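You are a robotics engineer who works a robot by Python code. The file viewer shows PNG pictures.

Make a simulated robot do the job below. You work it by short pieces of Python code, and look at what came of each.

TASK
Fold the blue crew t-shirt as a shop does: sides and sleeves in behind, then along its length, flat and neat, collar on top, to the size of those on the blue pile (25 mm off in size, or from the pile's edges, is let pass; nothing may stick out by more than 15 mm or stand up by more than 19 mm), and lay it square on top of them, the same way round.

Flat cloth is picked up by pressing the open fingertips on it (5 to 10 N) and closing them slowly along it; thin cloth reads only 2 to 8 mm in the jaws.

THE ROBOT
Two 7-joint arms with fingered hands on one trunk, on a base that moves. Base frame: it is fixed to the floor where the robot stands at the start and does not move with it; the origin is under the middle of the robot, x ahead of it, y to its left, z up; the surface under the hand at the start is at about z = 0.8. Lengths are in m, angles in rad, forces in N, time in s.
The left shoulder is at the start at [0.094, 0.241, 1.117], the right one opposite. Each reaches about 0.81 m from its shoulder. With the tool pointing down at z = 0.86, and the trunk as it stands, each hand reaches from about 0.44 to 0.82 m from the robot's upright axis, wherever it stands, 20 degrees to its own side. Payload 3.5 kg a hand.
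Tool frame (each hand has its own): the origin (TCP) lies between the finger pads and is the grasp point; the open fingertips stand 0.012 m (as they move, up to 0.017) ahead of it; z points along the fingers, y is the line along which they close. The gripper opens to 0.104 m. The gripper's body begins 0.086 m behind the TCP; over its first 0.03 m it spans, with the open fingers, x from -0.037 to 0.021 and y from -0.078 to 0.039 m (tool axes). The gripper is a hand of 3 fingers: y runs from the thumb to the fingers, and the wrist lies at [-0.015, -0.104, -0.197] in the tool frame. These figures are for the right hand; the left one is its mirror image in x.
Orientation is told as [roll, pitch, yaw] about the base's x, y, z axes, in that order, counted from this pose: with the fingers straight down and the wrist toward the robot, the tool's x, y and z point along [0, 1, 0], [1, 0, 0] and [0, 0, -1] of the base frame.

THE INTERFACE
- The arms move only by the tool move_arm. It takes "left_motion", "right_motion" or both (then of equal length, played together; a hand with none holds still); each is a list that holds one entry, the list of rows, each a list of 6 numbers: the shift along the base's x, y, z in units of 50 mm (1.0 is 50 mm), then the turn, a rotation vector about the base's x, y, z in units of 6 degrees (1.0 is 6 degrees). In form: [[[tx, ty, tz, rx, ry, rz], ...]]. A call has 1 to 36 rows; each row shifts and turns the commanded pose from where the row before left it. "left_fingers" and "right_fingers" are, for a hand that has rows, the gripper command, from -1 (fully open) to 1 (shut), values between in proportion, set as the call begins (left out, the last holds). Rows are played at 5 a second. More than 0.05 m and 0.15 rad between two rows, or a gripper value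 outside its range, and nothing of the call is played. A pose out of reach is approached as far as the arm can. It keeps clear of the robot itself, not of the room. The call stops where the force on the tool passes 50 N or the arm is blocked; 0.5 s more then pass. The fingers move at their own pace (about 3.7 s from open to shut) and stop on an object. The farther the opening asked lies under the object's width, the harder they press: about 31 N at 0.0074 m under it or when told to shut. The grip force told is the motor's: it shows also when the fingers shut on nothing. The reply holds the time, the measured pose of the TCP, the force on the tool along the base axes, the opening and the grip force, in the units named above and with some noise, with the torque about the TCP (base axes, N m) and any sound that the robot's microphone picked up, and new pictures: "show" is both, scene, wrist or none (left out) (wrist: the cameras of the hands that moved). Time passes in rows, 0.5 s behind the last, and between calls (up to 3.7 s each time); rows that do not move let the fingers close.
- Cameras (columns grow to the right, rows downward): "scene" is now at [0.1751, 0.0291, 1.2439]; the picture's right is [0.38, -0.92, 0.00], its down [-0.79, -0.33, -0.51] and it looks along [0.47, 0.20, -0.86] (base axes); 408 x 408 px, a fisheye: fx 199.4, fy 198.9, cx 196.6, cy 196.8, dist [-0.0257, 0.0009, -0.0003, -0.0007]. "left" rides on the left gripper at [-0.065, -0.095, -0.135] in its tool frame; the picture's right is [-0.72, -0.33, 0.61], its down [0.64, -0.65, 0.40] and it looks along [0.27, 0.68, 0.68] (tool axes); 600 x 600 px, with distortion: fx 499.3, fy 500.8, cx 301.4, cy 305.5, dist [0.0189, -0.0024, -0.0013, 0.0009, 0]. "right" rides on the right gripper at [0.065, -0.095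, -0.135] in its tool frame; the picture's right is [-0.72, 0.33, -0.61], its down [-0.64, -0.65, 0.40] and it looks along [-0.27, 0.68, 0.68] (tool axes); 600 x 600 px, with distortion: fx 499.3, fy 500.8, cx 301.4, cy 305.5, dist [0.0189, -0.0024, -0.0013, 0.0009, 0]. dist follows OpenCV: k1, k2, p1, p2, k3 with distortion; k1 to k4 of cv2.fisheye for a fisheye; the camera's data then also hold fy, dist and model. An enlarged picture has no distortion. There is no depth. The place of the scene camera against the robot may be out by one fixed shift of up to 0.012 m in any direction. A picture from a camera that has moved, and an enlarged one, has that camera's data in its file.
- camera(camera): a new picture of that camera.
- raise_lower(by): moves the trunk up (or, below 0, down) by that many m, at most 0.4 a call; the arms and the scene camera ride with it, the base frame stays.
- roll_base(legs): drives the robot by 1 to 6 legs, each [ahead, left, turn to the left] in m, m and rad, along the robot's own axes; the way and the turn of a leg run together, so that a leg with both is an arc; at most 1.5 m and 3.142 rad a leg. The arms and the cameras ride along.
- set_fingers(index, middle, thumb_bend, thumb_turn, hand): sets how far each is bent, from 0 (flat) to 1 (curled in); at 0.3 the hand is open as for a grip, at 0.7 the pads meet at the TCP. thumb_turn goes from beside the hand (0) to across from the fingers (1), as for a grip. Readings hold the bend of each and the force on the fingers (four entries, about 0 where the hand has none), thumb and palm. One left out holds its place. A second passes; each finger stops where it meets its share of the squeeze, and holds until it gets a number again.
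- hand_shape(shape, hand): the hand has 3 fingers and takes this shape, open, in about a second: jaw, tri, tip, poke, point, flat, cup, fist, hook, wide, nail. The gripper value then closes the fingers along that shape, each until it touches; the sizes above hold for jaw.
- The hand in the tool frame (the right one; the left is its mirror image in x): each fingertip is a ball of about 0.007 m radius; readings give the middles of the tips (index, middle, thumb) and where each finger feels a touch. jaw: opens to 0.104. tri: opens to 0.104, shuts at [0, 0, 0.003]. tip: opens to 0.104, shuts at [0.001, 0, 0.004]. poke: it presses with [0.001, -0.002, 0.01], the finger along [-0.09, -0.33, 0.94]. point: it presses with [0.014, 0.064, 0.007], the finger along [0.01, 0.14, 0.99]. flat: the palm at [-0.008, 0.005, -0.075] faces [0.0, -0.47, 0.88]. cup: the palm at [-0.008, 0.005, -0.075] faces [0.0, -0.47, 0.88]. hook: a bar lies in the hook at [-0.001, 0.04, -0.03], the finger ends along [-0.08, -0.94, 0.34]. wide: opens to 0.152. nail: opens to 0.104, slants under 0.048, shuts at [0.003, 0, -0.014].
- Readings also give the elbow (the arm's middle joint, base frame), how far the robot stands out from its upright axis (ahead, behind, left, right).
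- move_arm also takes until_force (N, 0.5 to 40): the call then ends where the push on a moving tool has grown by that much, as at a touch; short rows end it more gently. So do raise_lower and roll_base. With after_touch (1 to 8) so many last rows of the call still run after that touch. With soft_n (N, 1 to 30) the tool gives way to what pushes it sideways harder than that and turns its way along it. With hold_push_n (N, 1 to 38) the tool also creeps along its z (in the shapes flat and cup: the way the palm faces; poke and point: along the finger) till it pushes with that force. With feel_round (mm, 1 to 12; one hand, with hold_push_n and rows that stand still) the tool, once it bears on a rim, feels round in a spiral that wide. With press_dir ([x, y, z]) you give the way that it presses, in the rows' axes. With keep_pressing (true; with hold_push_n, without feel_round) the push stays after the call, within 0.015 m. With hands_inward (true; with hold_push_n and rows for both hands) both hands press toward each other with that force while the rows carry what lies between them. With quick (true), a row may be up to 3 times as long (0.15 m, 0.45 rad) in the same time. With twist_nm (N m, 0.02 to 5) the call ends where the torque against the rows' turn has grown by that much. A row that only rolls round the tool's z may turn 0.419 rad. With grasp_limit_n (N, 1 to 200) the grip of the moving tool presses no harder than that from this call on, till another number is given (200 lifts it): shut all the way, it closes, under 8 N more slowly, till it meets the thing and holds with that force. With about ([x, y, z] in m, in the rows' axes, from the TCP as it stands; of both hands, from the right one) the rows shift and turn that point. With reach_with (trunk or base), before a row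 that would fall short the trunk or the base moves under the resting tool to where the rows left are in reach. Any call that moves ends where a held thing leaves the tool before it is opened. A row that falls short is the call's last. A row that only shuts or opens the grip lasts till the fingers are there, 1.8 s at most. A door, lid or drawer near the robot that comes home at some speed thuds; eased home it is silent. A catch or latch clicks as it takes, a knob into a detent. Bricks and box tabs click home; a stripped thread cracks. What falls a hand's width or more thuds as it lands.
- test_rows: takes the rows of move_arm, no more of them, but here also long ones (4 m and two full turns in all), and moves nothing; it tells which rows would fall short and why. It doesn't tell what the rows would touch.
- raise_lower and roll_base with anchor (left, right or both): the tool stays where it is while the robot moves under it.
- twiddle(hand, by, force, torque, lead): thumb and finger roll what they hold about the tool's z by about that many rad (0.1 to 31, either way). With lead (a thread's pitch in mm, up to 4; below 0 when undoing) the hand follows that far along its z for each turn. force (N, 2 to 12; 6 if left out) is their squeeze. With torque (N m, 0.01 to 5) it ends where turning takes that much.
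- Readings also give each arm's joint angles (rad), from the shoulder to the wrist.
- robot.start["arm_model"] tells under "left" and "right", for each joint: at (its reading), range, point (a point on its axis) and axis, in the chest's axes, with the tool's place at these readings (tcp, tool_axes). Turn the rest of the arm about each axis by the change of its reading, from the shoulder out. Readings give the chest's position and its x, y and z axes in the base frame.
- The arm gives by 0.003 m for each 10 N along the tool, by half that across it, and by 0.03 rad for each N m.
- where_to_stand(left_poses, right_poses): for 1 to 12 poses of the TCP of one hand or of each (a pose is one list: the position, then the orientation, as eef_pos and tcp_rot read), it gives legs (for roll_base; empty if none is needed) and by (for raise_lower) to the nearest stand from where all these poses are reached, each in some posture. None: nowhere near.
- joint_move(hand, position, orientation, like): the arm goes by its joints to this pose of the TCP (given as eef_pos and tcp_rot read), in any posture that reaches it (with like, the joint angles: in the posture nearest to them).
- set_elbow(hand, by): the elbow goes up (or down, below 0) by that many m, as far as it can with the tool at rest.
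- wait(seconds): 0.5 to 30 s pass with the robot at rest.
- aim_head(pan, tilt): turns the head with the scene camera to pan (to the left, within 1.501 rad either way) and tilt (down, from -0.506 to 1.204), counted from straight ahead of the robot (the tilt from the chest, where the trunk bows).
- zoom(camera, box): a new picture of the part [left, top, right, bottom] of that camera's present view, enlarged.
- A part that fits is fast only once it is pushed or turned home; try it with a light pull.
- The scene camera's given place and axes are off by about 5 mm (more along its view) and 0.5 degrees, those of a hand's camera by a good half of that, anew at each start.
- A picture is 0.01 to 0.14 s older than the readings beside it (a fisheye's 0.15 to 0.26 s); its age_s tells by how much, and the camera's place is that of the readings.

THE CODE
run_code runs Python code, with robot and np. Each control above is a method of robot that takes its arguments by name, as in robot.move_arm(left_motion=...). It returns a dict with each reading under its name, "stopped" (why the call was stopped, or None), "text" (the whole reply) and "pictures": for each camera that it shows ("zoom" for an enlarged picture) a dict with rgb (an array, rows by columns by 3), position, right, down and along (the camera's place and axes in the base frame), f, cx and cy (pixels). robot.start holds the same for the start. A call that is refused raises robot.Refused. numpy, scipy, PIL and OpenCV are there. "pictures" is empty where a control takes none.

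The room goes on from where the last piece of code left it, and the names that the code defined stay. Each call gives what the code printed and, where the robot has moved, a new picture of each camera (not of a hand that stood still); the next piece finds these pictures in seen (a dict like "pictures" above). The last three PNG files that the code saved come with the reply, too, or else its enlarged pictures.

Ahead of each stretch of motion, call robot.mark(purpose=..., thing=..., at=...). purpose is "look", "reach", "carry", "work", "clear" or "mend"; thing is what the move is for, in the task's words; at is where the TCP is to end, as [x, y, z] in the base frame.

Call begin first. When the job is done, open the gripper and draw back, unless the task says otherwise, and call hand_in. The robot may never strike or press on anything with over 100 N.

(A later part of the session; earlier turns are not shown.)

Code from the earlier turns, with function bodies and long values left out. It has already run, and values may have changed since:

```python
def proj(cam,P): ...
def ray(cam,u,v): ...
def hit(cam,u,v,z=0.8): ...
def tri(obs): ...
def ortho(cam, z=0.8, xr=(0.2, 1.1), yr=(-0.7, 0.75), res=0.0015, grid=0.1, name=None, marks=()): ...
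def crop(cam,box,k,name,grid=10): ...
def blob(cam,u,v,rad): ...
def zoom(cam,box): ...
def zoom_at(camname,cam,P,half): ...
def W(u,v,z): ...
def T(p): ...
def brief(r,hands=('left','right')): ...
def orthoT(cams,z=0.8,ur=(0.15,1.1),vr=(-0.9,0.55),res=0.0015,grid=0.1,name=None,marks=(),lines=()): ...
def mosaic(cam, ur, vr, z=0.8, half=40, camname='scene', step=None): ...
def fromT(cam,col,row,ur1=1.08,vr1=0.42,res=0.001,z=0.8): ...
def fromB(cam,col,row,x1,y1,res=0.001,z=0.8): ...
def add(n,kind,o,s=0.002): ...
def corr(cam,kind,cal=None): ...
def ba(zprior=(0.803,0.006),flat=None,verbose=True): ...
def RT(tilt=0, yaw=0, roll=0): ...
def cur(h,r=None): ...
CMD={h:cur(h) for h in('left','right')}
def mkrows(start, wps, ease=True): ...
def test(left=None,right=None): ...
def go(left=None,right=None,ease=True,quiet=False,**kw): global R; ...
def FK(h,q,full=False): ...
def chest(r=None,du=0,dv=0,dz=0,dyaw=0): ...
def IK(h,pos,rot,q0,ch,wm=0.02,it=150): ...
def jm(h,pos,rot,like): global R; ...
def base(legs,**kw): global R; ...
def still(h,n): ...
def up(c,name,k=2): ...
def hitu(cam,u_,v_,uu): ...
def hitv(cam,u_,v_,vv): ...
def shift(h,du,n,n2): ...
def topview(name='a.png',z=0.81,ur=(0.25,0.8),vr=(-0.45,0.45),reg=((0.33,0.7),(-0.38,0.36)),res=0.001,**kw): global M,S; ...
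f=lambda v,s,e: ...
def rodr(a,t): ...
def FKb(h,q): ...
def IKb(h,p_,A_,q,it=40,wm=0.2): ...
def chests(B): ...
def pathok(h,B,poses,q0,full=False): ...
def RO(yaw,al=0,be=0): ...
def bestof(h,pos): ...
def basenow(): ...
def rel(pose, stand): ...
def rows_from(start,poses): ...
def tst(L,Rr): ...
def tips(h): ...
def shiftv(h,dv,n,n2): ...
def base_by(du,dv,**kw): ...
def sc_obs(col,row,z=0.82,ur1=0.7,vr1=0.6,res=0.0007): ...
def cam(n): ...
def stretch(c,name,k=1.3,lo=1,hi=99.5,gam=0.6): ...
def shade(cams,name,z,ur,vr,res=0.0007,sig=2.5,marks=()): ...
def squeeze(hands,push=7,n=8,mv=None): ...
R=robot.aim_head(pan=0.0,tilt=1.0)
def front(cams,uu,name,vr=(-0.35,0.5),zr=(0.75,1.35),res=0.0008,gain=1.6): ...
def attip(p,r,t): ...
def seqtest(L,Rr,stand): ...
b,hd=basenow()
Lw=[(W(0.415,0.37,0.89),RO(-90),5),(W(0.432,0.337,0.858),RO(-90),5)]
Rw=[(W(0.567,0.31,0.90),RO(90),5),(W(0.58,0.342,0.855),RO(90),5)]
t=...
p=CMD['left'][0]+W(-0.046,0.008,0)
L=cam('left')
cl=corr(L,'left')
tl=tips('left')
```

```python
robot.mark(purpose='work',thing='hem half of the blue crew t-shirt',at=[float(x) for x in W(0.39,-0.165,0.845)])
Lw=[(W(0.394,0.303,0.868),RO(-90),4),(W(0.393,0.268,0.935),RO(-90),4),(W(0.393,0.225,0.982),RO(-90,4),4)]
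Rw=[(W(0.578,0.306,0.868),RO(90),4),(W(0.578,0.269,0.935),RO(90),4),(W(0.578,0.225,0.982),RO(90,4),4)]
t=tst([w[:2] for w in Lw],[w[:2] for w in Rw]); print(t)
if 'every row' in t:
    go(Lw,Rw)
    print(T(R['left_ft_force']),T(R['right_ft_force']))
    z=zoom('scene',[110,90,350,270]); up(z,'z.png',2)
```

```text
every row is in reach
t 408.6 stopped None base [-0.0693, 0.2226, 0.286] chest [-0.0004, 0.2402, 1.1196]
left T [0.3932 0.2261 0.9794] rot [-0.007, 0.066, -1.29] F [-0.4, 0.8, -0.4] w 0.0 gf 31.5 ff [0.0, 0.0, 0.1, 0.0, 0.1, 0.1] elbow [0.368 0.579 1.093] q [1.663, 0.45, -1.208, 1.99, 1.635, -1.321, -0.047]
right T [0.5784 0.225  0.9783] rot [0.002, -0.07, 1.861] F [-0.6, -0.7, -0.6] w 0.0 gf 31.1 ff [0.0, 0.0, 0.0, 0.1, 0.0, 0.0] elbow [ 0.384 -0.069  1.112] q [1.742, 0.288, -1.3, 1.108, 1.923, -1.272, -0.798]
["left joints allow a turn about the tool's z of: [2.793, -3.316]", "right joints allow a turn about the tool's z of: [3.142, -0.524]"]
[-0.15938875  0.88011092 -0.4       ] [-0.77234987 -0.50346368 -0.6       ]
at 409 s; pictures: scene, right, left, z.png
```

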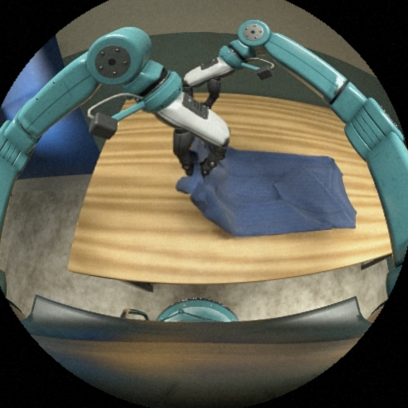

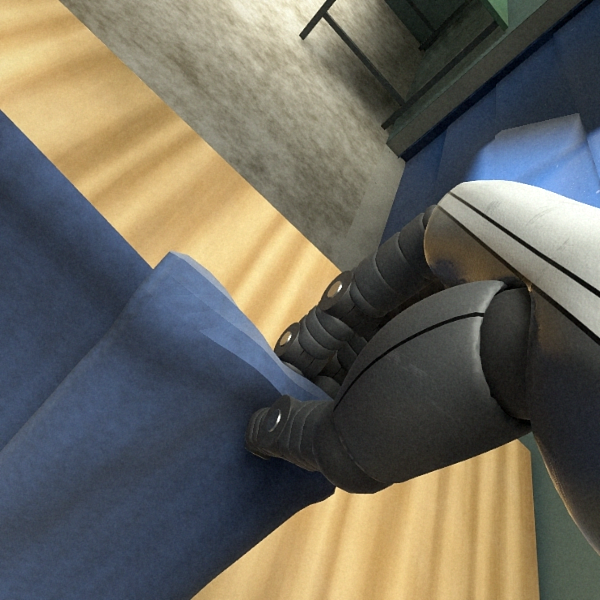

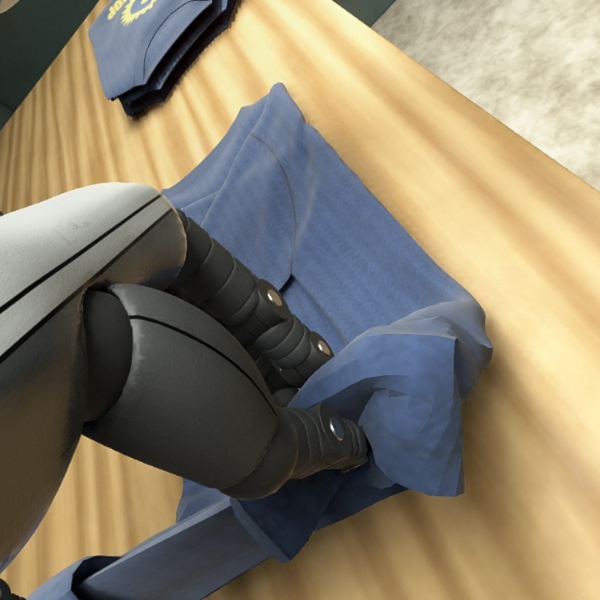

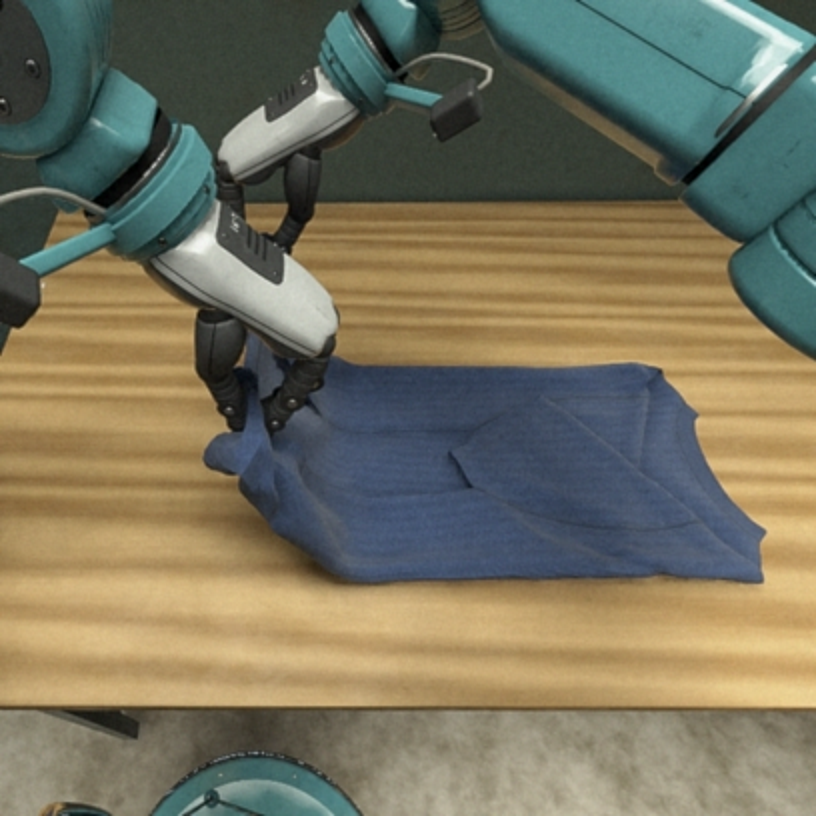

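```python
base_by(0.0,-0.285,until_force=20)
b,hd=basenow(); print(T(b),np.degrees(hd))
topview('a.png',z=0.815,ur=(0.25,0.75),vr=(-0.4,0.25),reg=((0.3,0.66),(-0.32,0.18)),res=0.0006)
```

```text
t 415.0 stopped None base [0.0136, -0.0603, 0.29] chest [0.0817, -0.0372, 1.1197]
left T [ 0.3942 -0.0616  0.9792] rot [-0.007, 0.066, -1.286] F [0.2, -0.2, -0.5] w 0.0 gf 31.3 ff [0.0, 0.0, 0.0, 0.0, 0.0, 0.1] elbow [0.368 0.292 1.093] q [1.662, 0.45, -1.208, 1.99, 1.635, -1.319, -0.049]
right T [ 0.5793 -0.0619  0.978 ] rot [0.003, -0.07, 1.864] F [-0.5, -0.7, -0.1] w 0.0 gf 30.9 ff [0.1, 0.1, 0.0, 0.0, 0.0, 0.1] elbow [ 0.387 -0.356  1.112] q [1.742, 0.288, -1.3, 1.108, 1.923, -1.272, -0.798]
[-0.00602348 -0.05906156  0.        ] 16.630098162753843
at 415 s; pictures: scene, right, left, a.png
```

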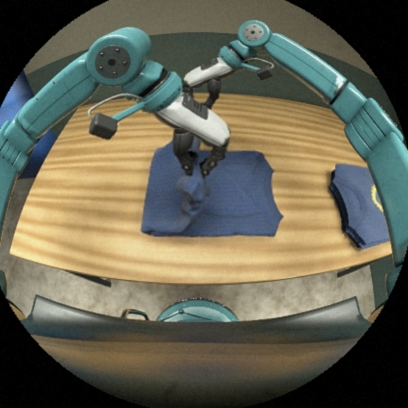

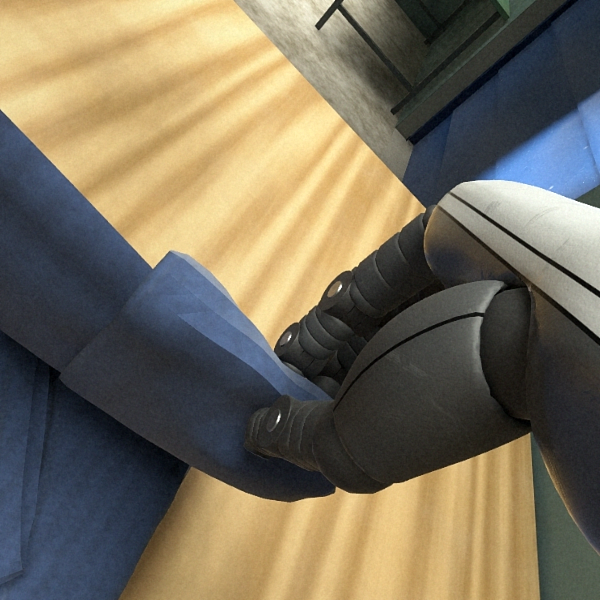

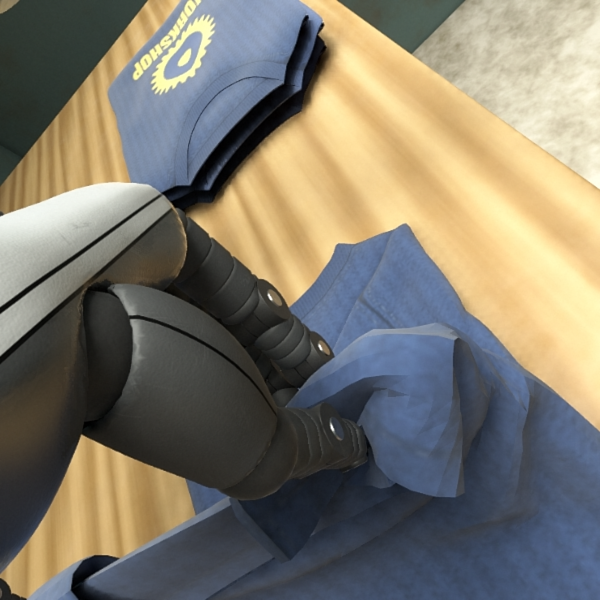

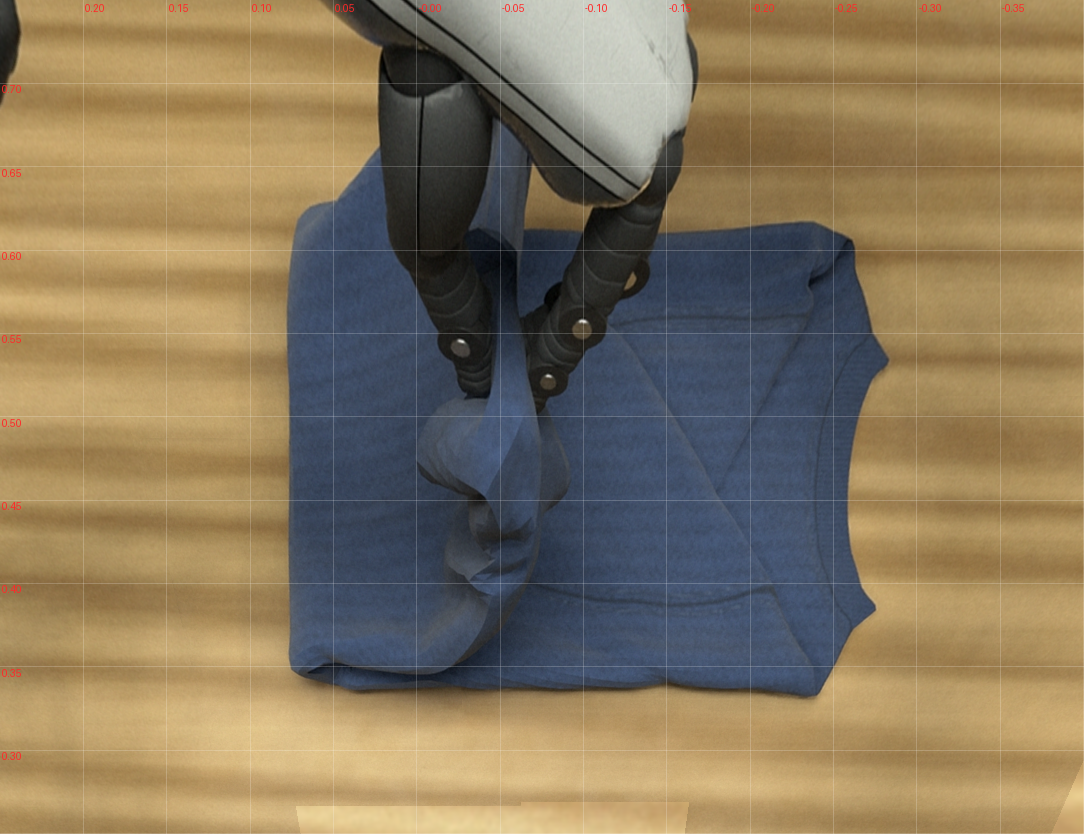

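```python
Lw=[(W(0.392,-0.113,0.938),RO(-90,15),4),(W(0.390,-0.150,0.888),RO(-90,25),4),(W(0.389,-0.166,0.855),RO(-90,30),4)]
Rw=[(W(0.577,-0.113,0.938),RO(90,15),4),(W(0.575,-0.150,0.888),RO(90,25),4),(W(0.574,-0.166,0.855),RO(90,30),4)]
t=tst([w[:2] for w in Lw],[w[:2] for w in Rw]); print(t)
if 'every row' in t:
    go(Lw,Rw)
    topview('a.png',z=0.82,ur=(0.25,0.75),vr=(-0.4,0.25),reg=((0.3,0.66),(-0.32,0.18)),res=0.0006)
```

```text
every row is in reach
t 417.9 stopped None base [0.0136, -0.0602, 0.29] chest [0.0812, -0.0368, 1.1204]
left T [ 0.3886 -0.1652  0.8552] rot [-0.002, 0.522, -1.29] F [-0.1, 0.3, 0.0] w 0.0 gf 30.7 ff [0.0, 0.0, 0.0, 0.0, 0.1, 0.1] elbow [0.377 0.105 1.079] q [1.649, -0.168, -1.56, 1.414, 1.442, -1.457, 0.002]
right T [ 0.5742 -0.1652  0.8548] rot [-0.002, -0.518, 1.857] F [-0.2, -1.8, 0.5] w 0.0 gf 31.1 ff [0.0, 0.0, 0.0, 0.0, 0.0, 0.0] elbow [ 0.325 -0.443  0.992] q [1.237, 0.583, -1.031, 1.11, 2.215, -1.187, -1.415]
["left joints allow a turn about the tool's z of: [0.698, -1.396]", "right joints allow a turn about the tool's z of: [0.698, -0.698]"]
at 418 s; pictures: scene, right, left, a.png
```

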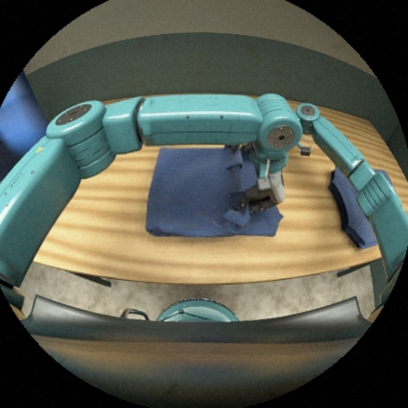

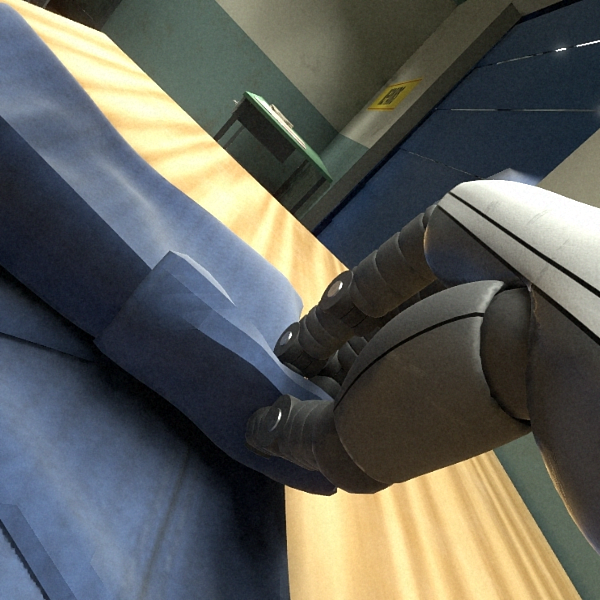

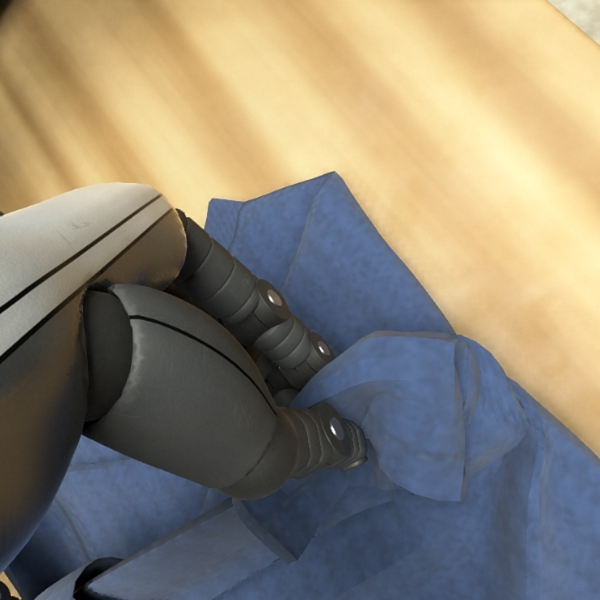

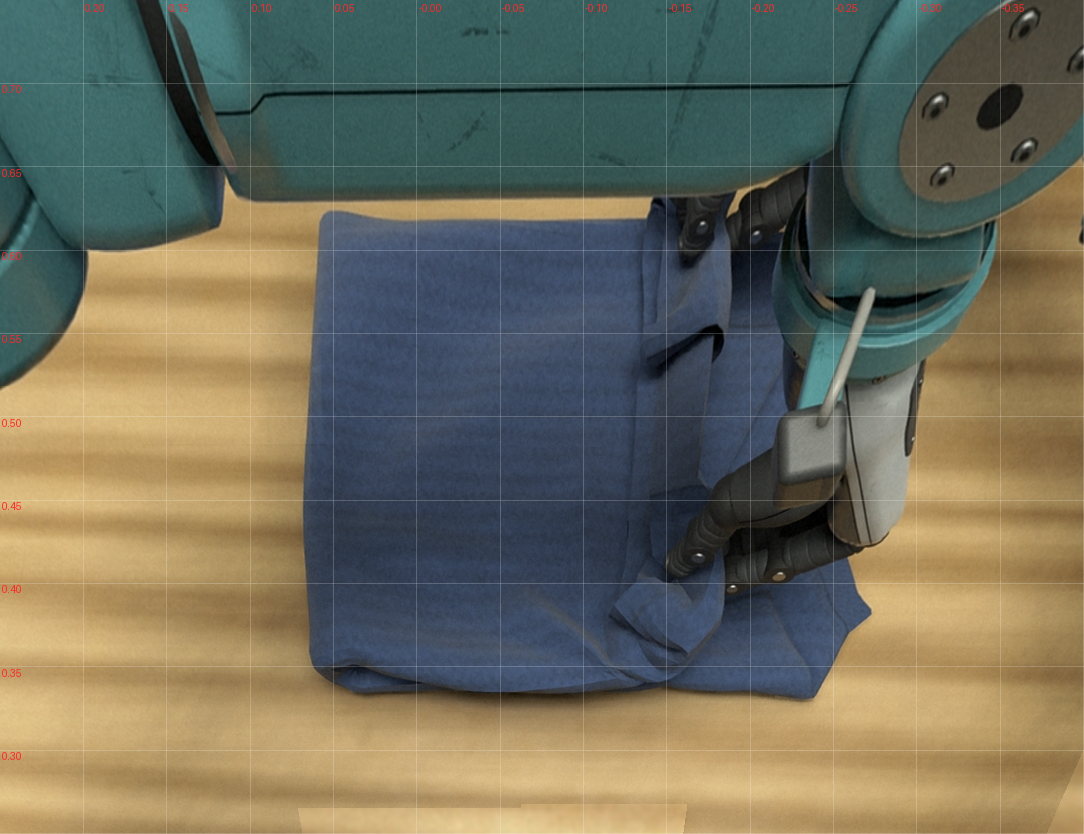

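```python
Lw=[(W(0.389,-0.160,0.852),RO(-90,30),2)]
Rw=[(W(0.574,-0.160,0.852),RO(90,30),2)]
go(Lw,Rw,quiet=True)
go(still('left',7),still('right',7),left_fingers=0.0,right_fingers=0.0)
topview('a.png',z=0.825,ur=(0.28,0.70),vr=(-0.35,0.12),reg=((0.3,0.66),(-0.32,0.1)),res=0.0005)
print(tips('left'),tips('right'))
```

```text
t 421.1 stopped None base [0.0136, -0.0602, 0.29] chest [0.0812, -0.0368, 1.1204]
left T [ 0.3888 -0.1591  0.852 ] rot [-0.002, 0.522, -1.288] F [-0.8, -0.3, 0.5] w 0.0529 gf 0.1 ff [0.0, 0.1, 0.0, 0.1, 0.0, 0.0] elbow [0.377 0.112 1.077] q [1.644, -0.147, -1.566, 1.438, 1.435, -1.454, 0.007]
right T [ 0.5742 -0.1592  0.8522] rot [-0.002, -0.527, 1.857] F [0.1, -1.0, 0.0] w 0.0524 gf 0.0 ff [0.0, 0.1, 0.0, 0.1, 0.0, 0.0] elbow [ 0.325 -0.439  0.989] q [1.229, 0.569, -1.028, 1.105, 2.213, -1.178, -1.419]
["left joints allow a turn about the tool's z of: [0.873, -1.396]", "right joints allow a turn about the tool's z of: [0.698, -0.698]"]
[array([ 0.38261705, -0.1857794 ,  0.83239891]), array([ 0.39911613, -0.186907  ,  0.8323051 ]), array([ 0.38841605, -0.12786888,  0.86627949])] [array([ 0.56806584, -0.12851415,  0.86493327]), array([ 0.58476345, -0.12817707,  0.86619267]), array([ 0.57446314, -0.18700058,  0.83264407])]
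at 421 s; pictures: scene, right, left, a.png
```

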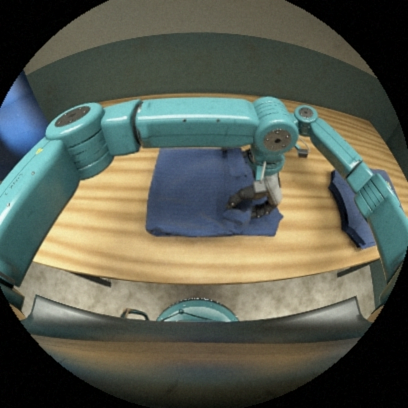

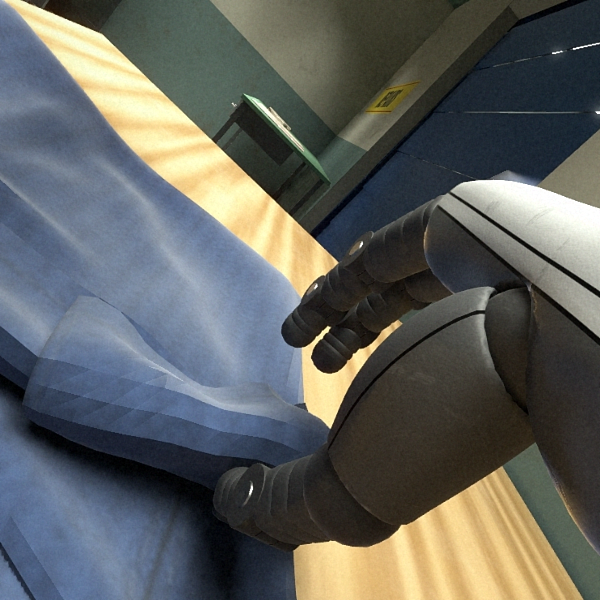

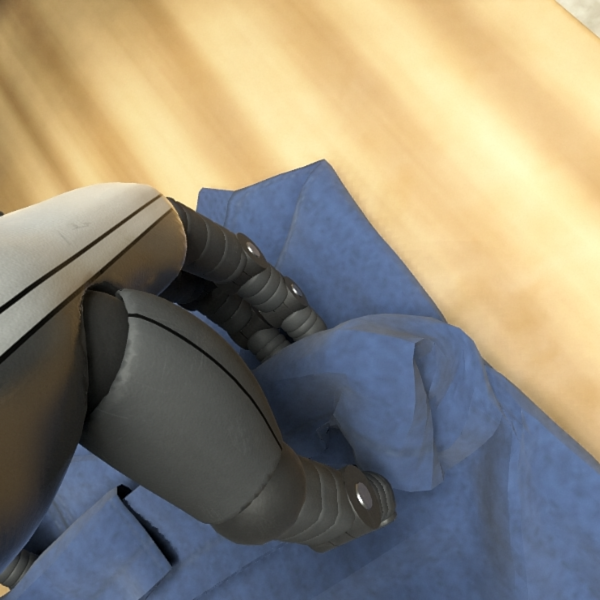

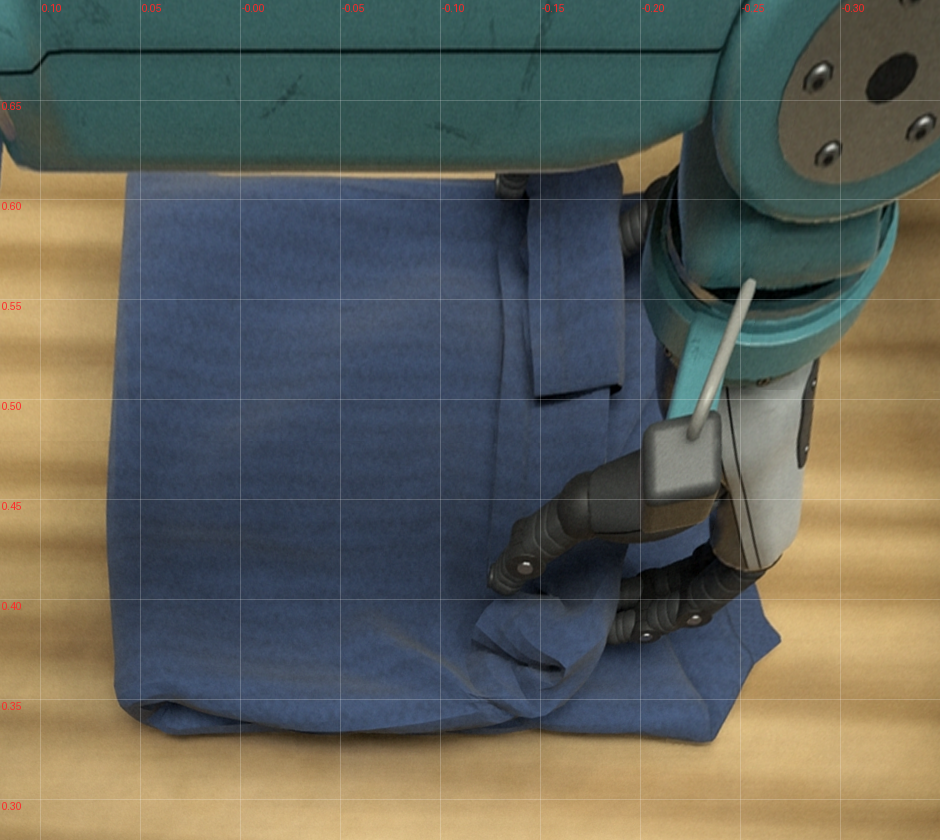

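```python
L=cam('left'); Rr=cam('right'); cl=corr(L,'left'); cr=corr(Rr,'right')
z4=zoom('scene',[195,140,285,240]); cz4=corr(z4,'scene'); up(z4,'z4.png',2)
z1=zoom('left',[0,300,560,600]); cz1=corr(z1,'left'); up(z1,'z1.png',2)
z2=zoom('right',[0,180,360,540]); cz2=corr(z2,'right'); up(z2,'z2.png',1)
```

```text
at 421 s; pictures: z4.png, z1.png, z2.png
```

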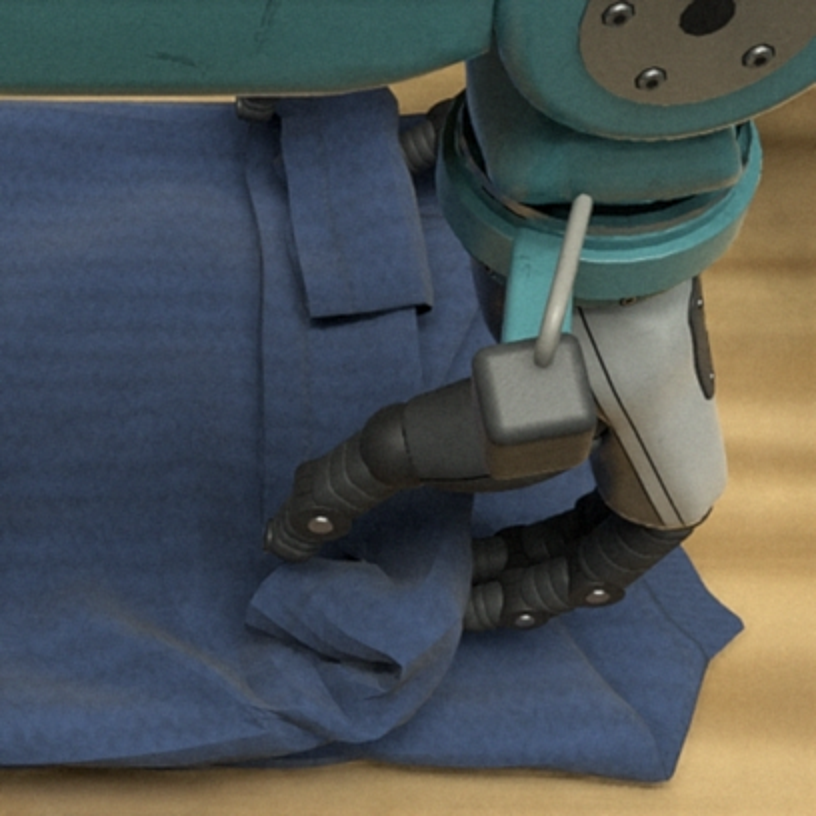

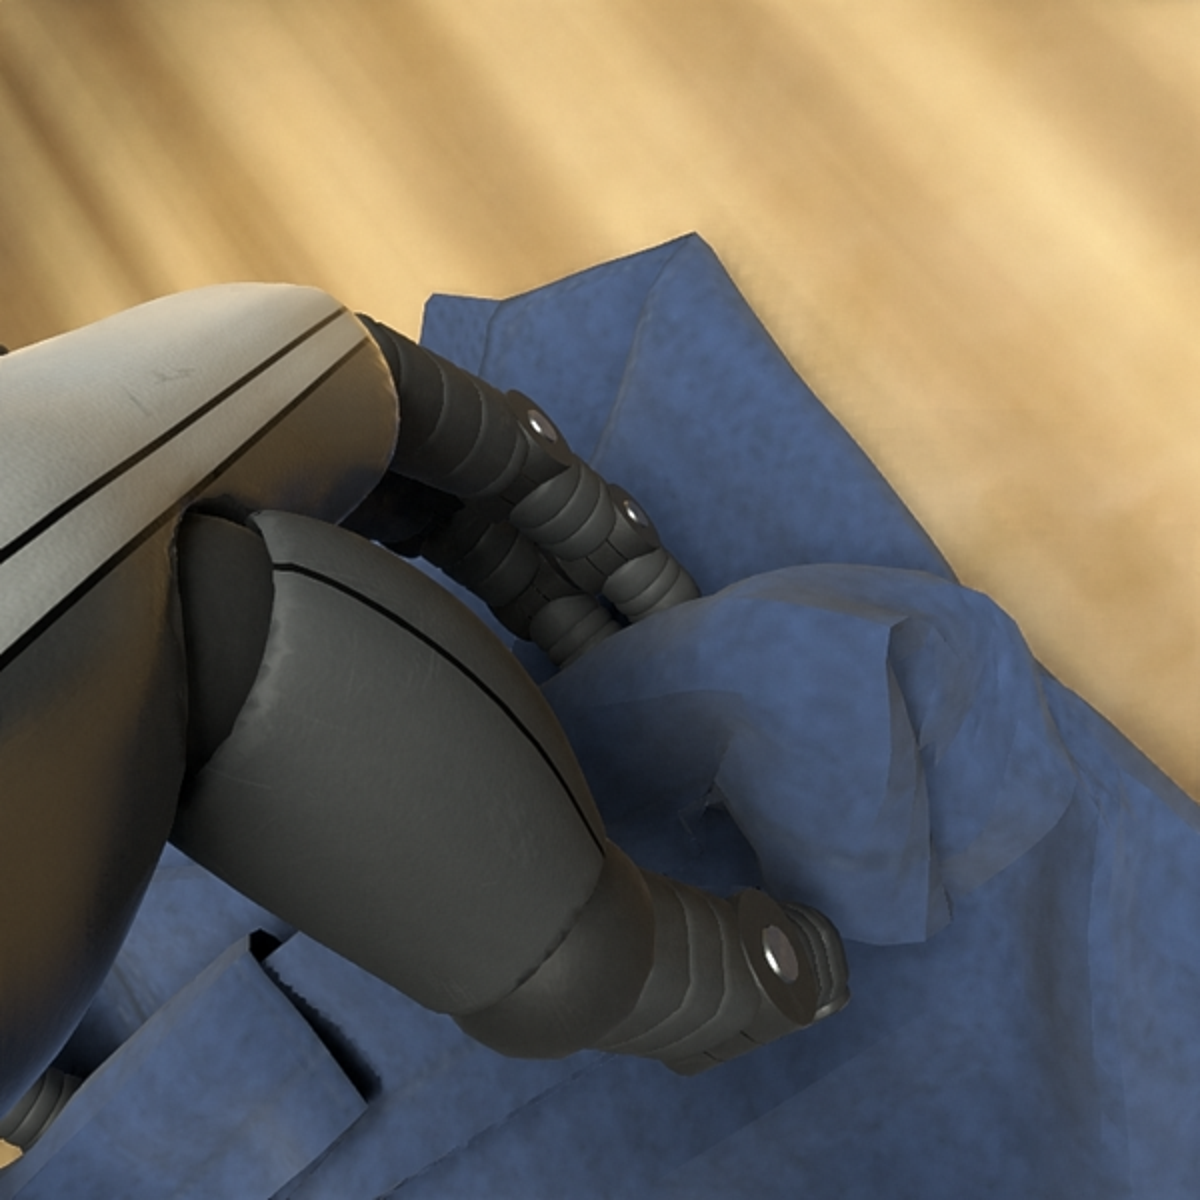

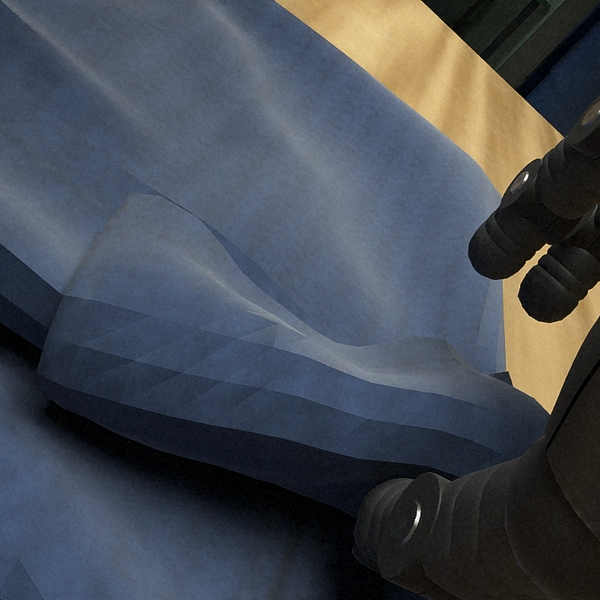

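```python
for nm,obs in [('farflapcorner',[(cz4,155,159),(cz1,183,553),(cz2,130,194)]),('farflapfold',[(cz4,216,154),(cz1,126,467)]),('nearcorner',[(cz4,124,309),(cz1,463,470)]),('nearc2',[(cz4,200,334),(cz1,448,313)]),('shoulder',[(cz4,335,388),(cz1,347,117)])]:
    P,e=tri(obs); print(nm,T(P).round(3),np.round(e,4))
# body lip edge: intersect left-cam edge pixels with scene edge plane
for px in [(205,597),(250,563),(295,528)]:
    for z in (0.815,0.82,0.825,0.83,0.835):
        P=hit(cz1,*px,z); print(px,z,T(P).round(3),(proj(cz4,P)*2).round(0))
```

```text
farflapcorner [ 0.5   -0.147  0.829] [0.0014 0.0012 0.0004]
farflapfold [ 0.503 -0.19   0.829] [0.0009 0.0009]
nearcorner [ 0.381 -0.115  0.831] [0.0018 0.0018]
nearc2 [ 0.35  -0.155  0.857] [0.001 0.001]
shoulder [ 0.337 -0.245  0.809] [0.0011 0.0011]
(205, 597) 0.815 [ 0.515 -0.128  0.815] [250. 305.]
(205, 597) 0.82 [ 0.511 -0.128  0.82 ] [254. 306.]
(205, 597) 0.825 [ 0.506 -0.129  0.825] [258. 308.]
(205, 597) 0.83 [ 0.501 -0.129  0.83 ] [262. 309.]
(205, 597) 0.835 [ 0.497 -0.13   0.835] [265. 311.]
(250, 563) 0.815 [ 0.487 -0.128  0.815] [257. 368.]
(250, 563) 0.82 [ 0.483 -0.129  0.82 ] [261. 369.]
(250, 563) 0.825 [ 0.479 -0.129  0.825] [265. 370.]
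(250, 563) 0.83 [ 0.475 -0.13   0.83 ] [269. 370.]
(250, 563) 0.835 [ 0.471 -0.13   0.835] [272. 371.]
(295, 528) 0.815 [ 0.459 -0.129  0.815] [265. 432.]
(295, 528) 0.82 [ 0.456 -0.129  0.82 ] [269. 432.]
(295, 528) 0.825 [ 0.453 -0.13   0.825] [273. 432.]
(295, 528) 0.83 [ 0.449 -0.13   0.83 ] [276. 432.]
(295, 528) 0.835 [ 0.446 -0.131  0.835] [280. 431.]
at 421 s; pictures: none, as the robot has not moved
```

```python
robot.mark(purpose='mend',thing='folded-back hem of the blue crew t-shirt',at=[float(x) for x in W(0.383,-0.14,0.823)])
# lift clear first with the fingers still open, then close on the way down
Lw=[(W(0.389,-0.172,0.885),RO(-90,24),3),(W(0.386,-0.14,0.90),RO(-90,10),4)]
Rw=[(W(0.574,-0.172,0.885),RO(90,24),3),(W(0.575,-0.145,0.90),RO(90,10),4)]
Lw2=[(W(0.384,-0.10,0.885),RO(-90,-3),5),(W(0.383,-0.090,0.862),RO(-90,-6),3),(W(0.383,-0.090,0.832),RO(-90,-6),4)]
Rw2=[(W(0.575,-0.113,0.885),RO(90,-3),5),(W(0.575,-0.105,0.862),RO(90,-6),3),(W(0.575,-0.105,0.832),RO(90,-6),4)]
t=tst([w[:2] for w in Lw+Lw2]+[(W(0.383,-0.14,0.823),RO(-90,-6)),(W(0.383,-0.19,0.835),RO(-90,-6))],[w[:2] for w in Rw+Rw2]+[(W(0.575,-0.155,0.823),RO(90,-6)),(W(0.575,-0.2,0.835),RO(90,-6))]); print(t)
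if 'every row' in t:
    go(Lw,Rw,quiet=True)
    go(Lw2,Rw2,left_fingers=0.8,right_fingers=0.8,quiet=True)
    go(still('left',7),still('right',7),hold_push_n=5)
    print(tips('left'),tips('right'))
    z4=zoom('scene',[170,130,290,250]); up(z4,'z4.png',2)
```

```text
every row is in reach
t 427.5 stopped None base [0.0136, -0.0602, 0.29] chest [0.081, -0.0368, 1.1201]
left T [ 0.383  -0.0901  0.8212] rot [0.003, -0.105, -1.286] F [-0.8, 1.1, 3.4] w 0.0103 gf 0.1 ff [0.0, 0.1, 0.1, 0.0, 0.0, 0.0] elbow [0.339 0.308 1.006] q [1.361, 0.517, -1.482, 2.0, 1.293, -0.866, -0.154]
right T [ 0.5751 -0.1048  0.8236] rot [0.0, 0.101, 1.855] F [0.1, -0.7, 1.5] w 0.0113 gf 0.1 ff [0.0, 0.1, 0.0, 0.0, 0.1, 0.0] elbow [ 0.376 -0.368  1.049] q [1.538, 0.33, -1.433, 1.131, 1.747, -1.15, -0.871]
["left joints allow a turn about the tool's z of: [3.142, -2.618]", "right joints allow a turn about the tool's z of: [3.142, -0.524]"]
[array([ 0.37701909, -0.10233889,  0.81784418]), array([ 0.39461676, -0.10284079,  0.81875516]), array([ 0.38340604, -0.07758229,  0.81706461])] [array([ 0.56999852, -0.09363536,  0.81794324]), array([ 0.58639869, -0.09303301,  0.81798223]), array([ 0.57499163, -0.11780153,  0.82149785])]
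at 428 s; pictures: scene, right, left, z4.png
```

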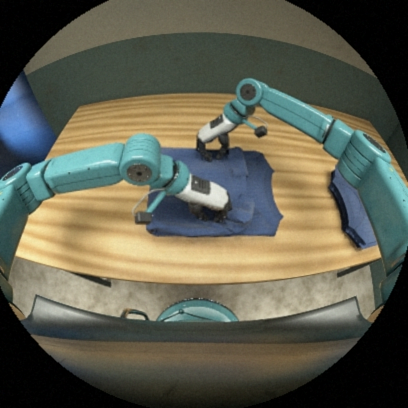

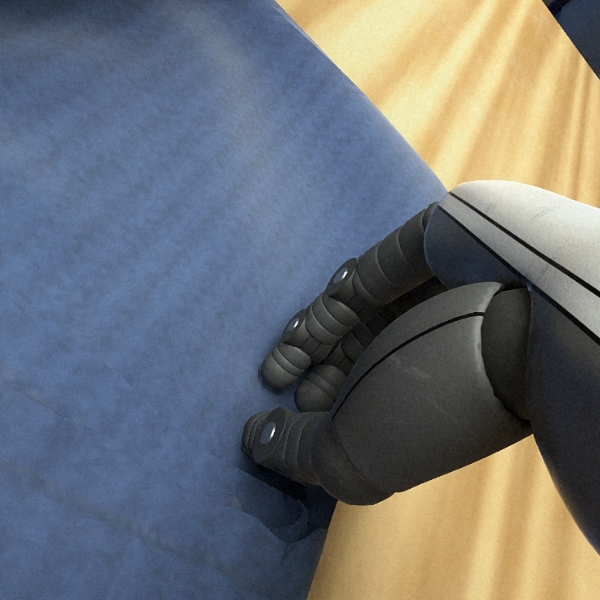

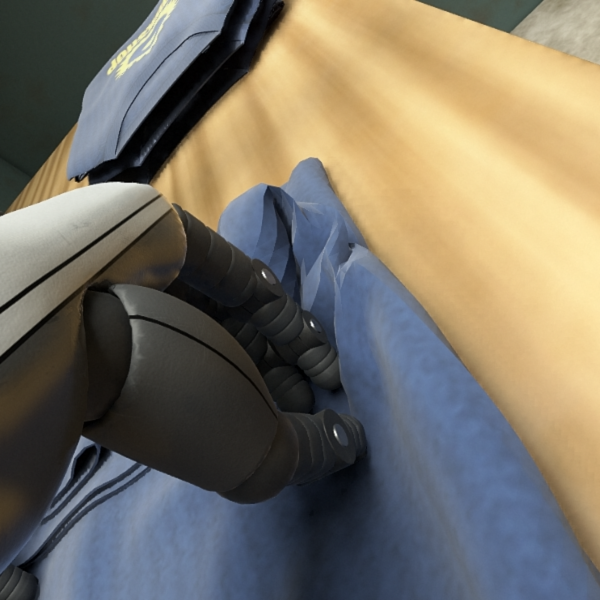

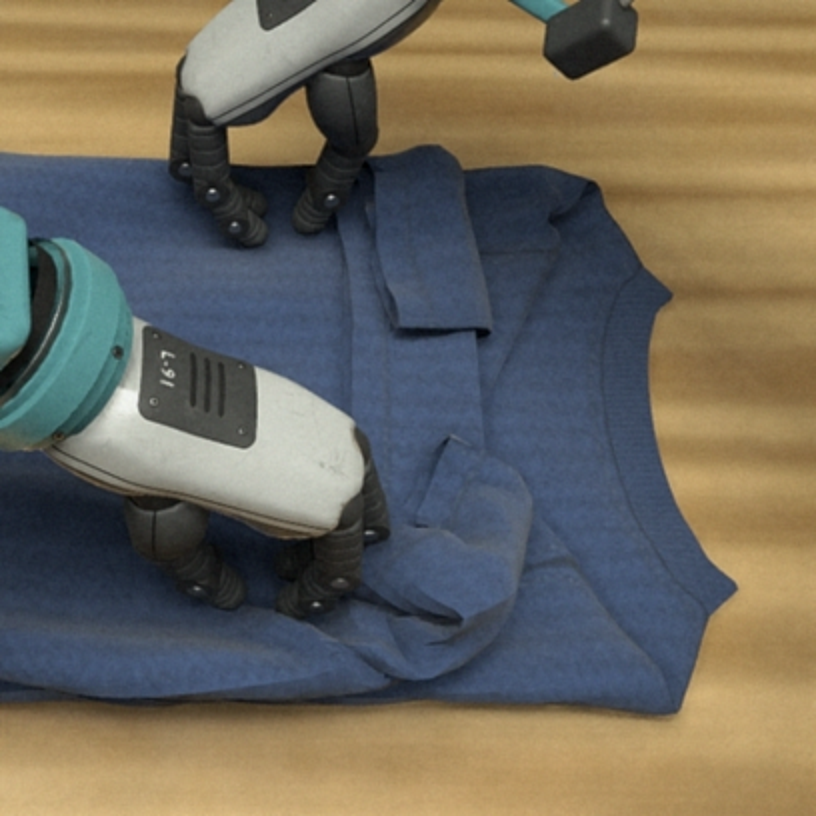

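```python
go(still('left',3),still('right',3),hold_push_n=5,quiet=True)
go(shiftv('left',-0.046,17,1),shiftv('right',-0.046,17,1),ease=False,hold_push_n=5,left_fingers=-1,right_fingers=-1)
print(tips('left'),tips('right'))
z4=zoom('scene',[170,130,290,250]); up(z4,'z4.png',2)
```

```text
t 432.7 stopped None base [0.0136, -0.0602, 0.29] chest [0.0808, -0.0368, 1.1201]
left T [ 0.3834 -0.1366  0.8218] rot [0.003, -0.099, -1.286] F [0.3, 1.4, 3.9] w 0.0934 gf 0.1 ff [0.0, 0.0, 0.1, 0.1, 0.0, 0.1] elbow [0.354 0.263 1.001] q [1.367, 0.358, -1.485, 1.901, 1.237, -0.892, -0.08]
right T [ 0.5756 -0.1507  0.8248] rot [-0.005, 0.096, 1.855] F [0.1, 1.6, 4.3] w 0.103 gf 0.1 ff [0.1, 0.0, 0.1, 0.0, 0.1, 0.0] elbow [ 0.365 -0.402  1.047] q [1.517, 0.447, -1.396, 1.192, 1.761, -1.18, -0.932]
["left joints allow a turn about the tool's z of: [2.967, -2.793]", "right joints allow a turn about the tool's z of: [3.316, -0.698]"]
[array([ 0.37820263, -0.19114219,  0.82298187]), array([ 0.39460457, -0.19572953,  0.82328646]), array([ 0.38215593, -0.07938247,  0.8160137 ])] [array([ 0.5689713 , -0.09366066,  0.81535396]), array([ 0.58697072, -0.09314988,  0.81549516]), array([ 0.5757299 , -0.21056448,  0.82825269])]
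at 433 s; pictures: scene, right, left, z4.png
```

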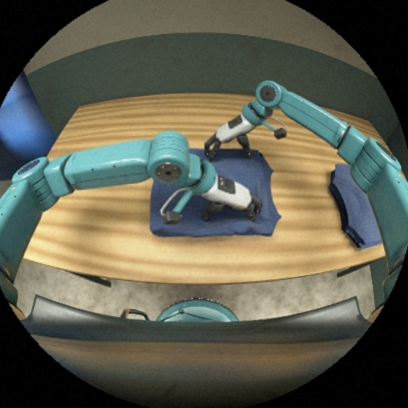

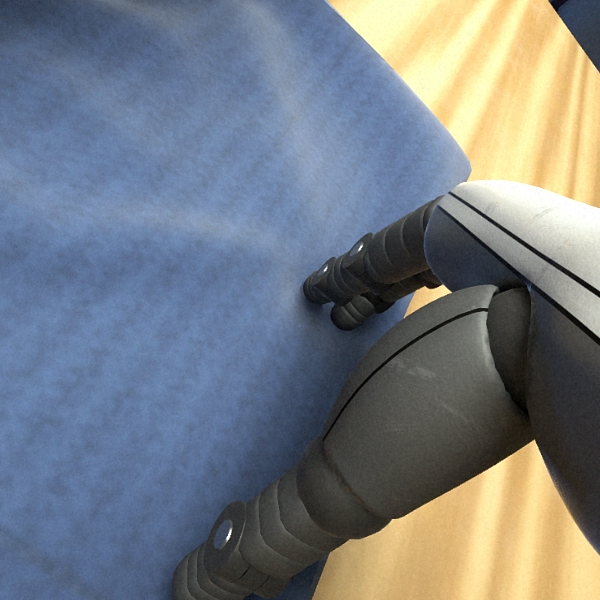

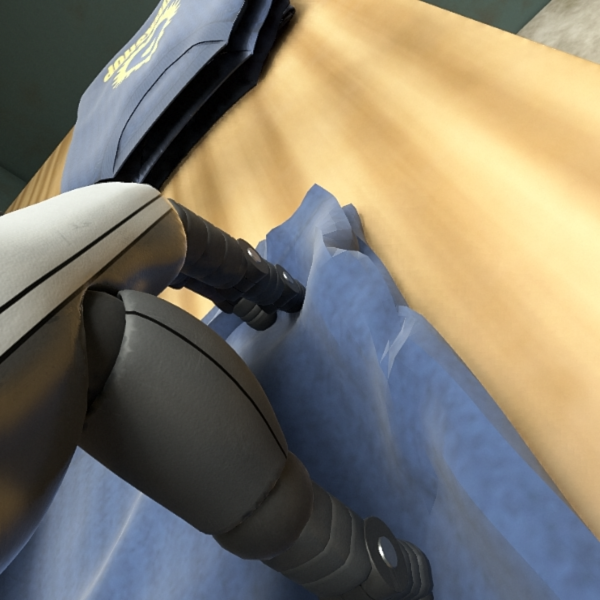

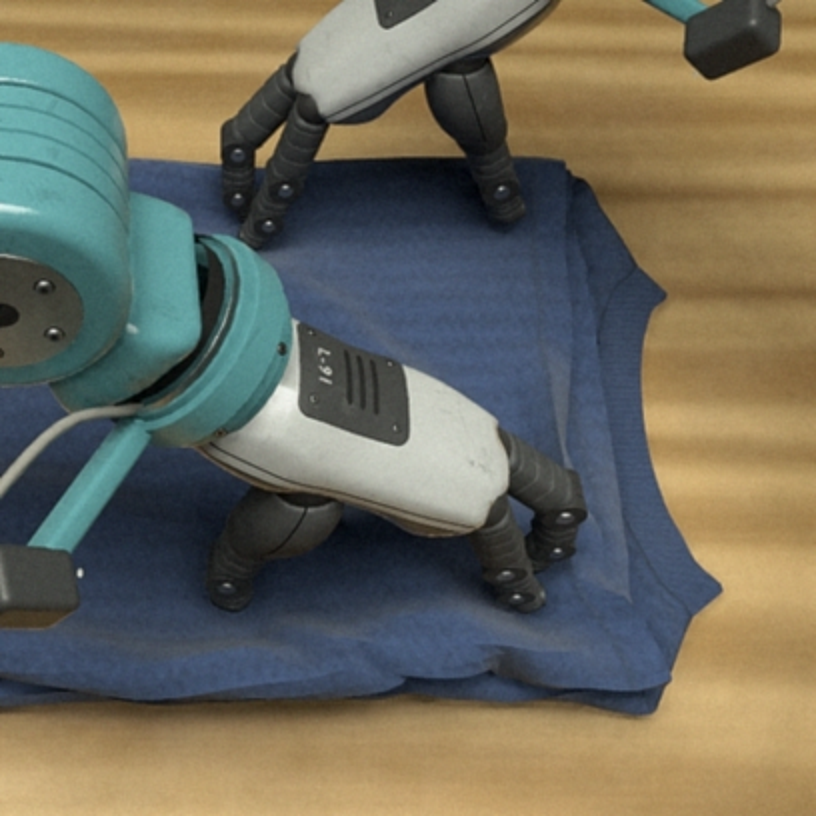

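```python
robot.mark(purpose='reach',thing='collar end of the folded blue crew t-shirt',at=[float(x) for x in W(0.385,-0.19,0.822)])
Lw=[(W(0.383,-0.14,0.865),RO(-90,-4),3),(W(0.385,-0.19,0.90),RO(-90,0),5)]
Rw=[(W(0.575,-0.154,0.865),RO(90,-4),3),(W(0.57,-0.19,0.90),RO(90,0),5)]
go(Lw,Rw)
topview('a.png',z=0.82,ur=(0.28,0.70),vr=(-0.35,0.12),reg=((0.3,0.66),(-0.32,0.1)),res=0.0005)
L=cam('left'); Rr=cam('right'); cl=corr(L,'left'); cr=corr(Rr,'right')
orthoT([cl],z=0.82,ur=(0.28,0.70),vr=(-0.35,0.12),res=0.0005,grid=0.05,name='l.png')
orthoT([cr],z=0.82,ur=(0.28,0.70),vr=(-0.35,0.12),res=0.0005,grid=0.05,name='r.png')
```

```text
t 435.2 stopped None base [0.0136, -0.0602, 0.29] chest [0.0813, -0.0367, 1.12]
left T [ 0.3856 -0.1899  0.8988] rot [-0.004, -0.009, -1.286] F [0.1, 0.0, -0.6] w 0.0976 gf 0.1 ff [0.0, 0.0, 0.0, 0.0, 0.0, 0.0] elbow [0.382 0.192 1.052] q [1.552, 0.12, -1.407, 1.765, 1.354, -1.093, 0.037]
right T [ 0.5698 -0.1911  0.8974] rot [0.007, 0.01, 1.855] F [-0.4, 0.0, 0.9] w 0.1026 gf 0.2 ff [0.0, 0.0, 0.0, 0.1, 0.1, 0.0] elbow [ 0.351 -0.442  1.069] q [1.569, 0.593, -1.278, 1.292, 1.864, -1.302, -0.942]
["left joints allow a turn about the tool's z of: [1.571, -2.094]", "right joints allow a turn about the tool's z of: [3.84, -0.873]"]
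at 437 s; pictures: scene, right, left, a.png, l.png, r.png
```

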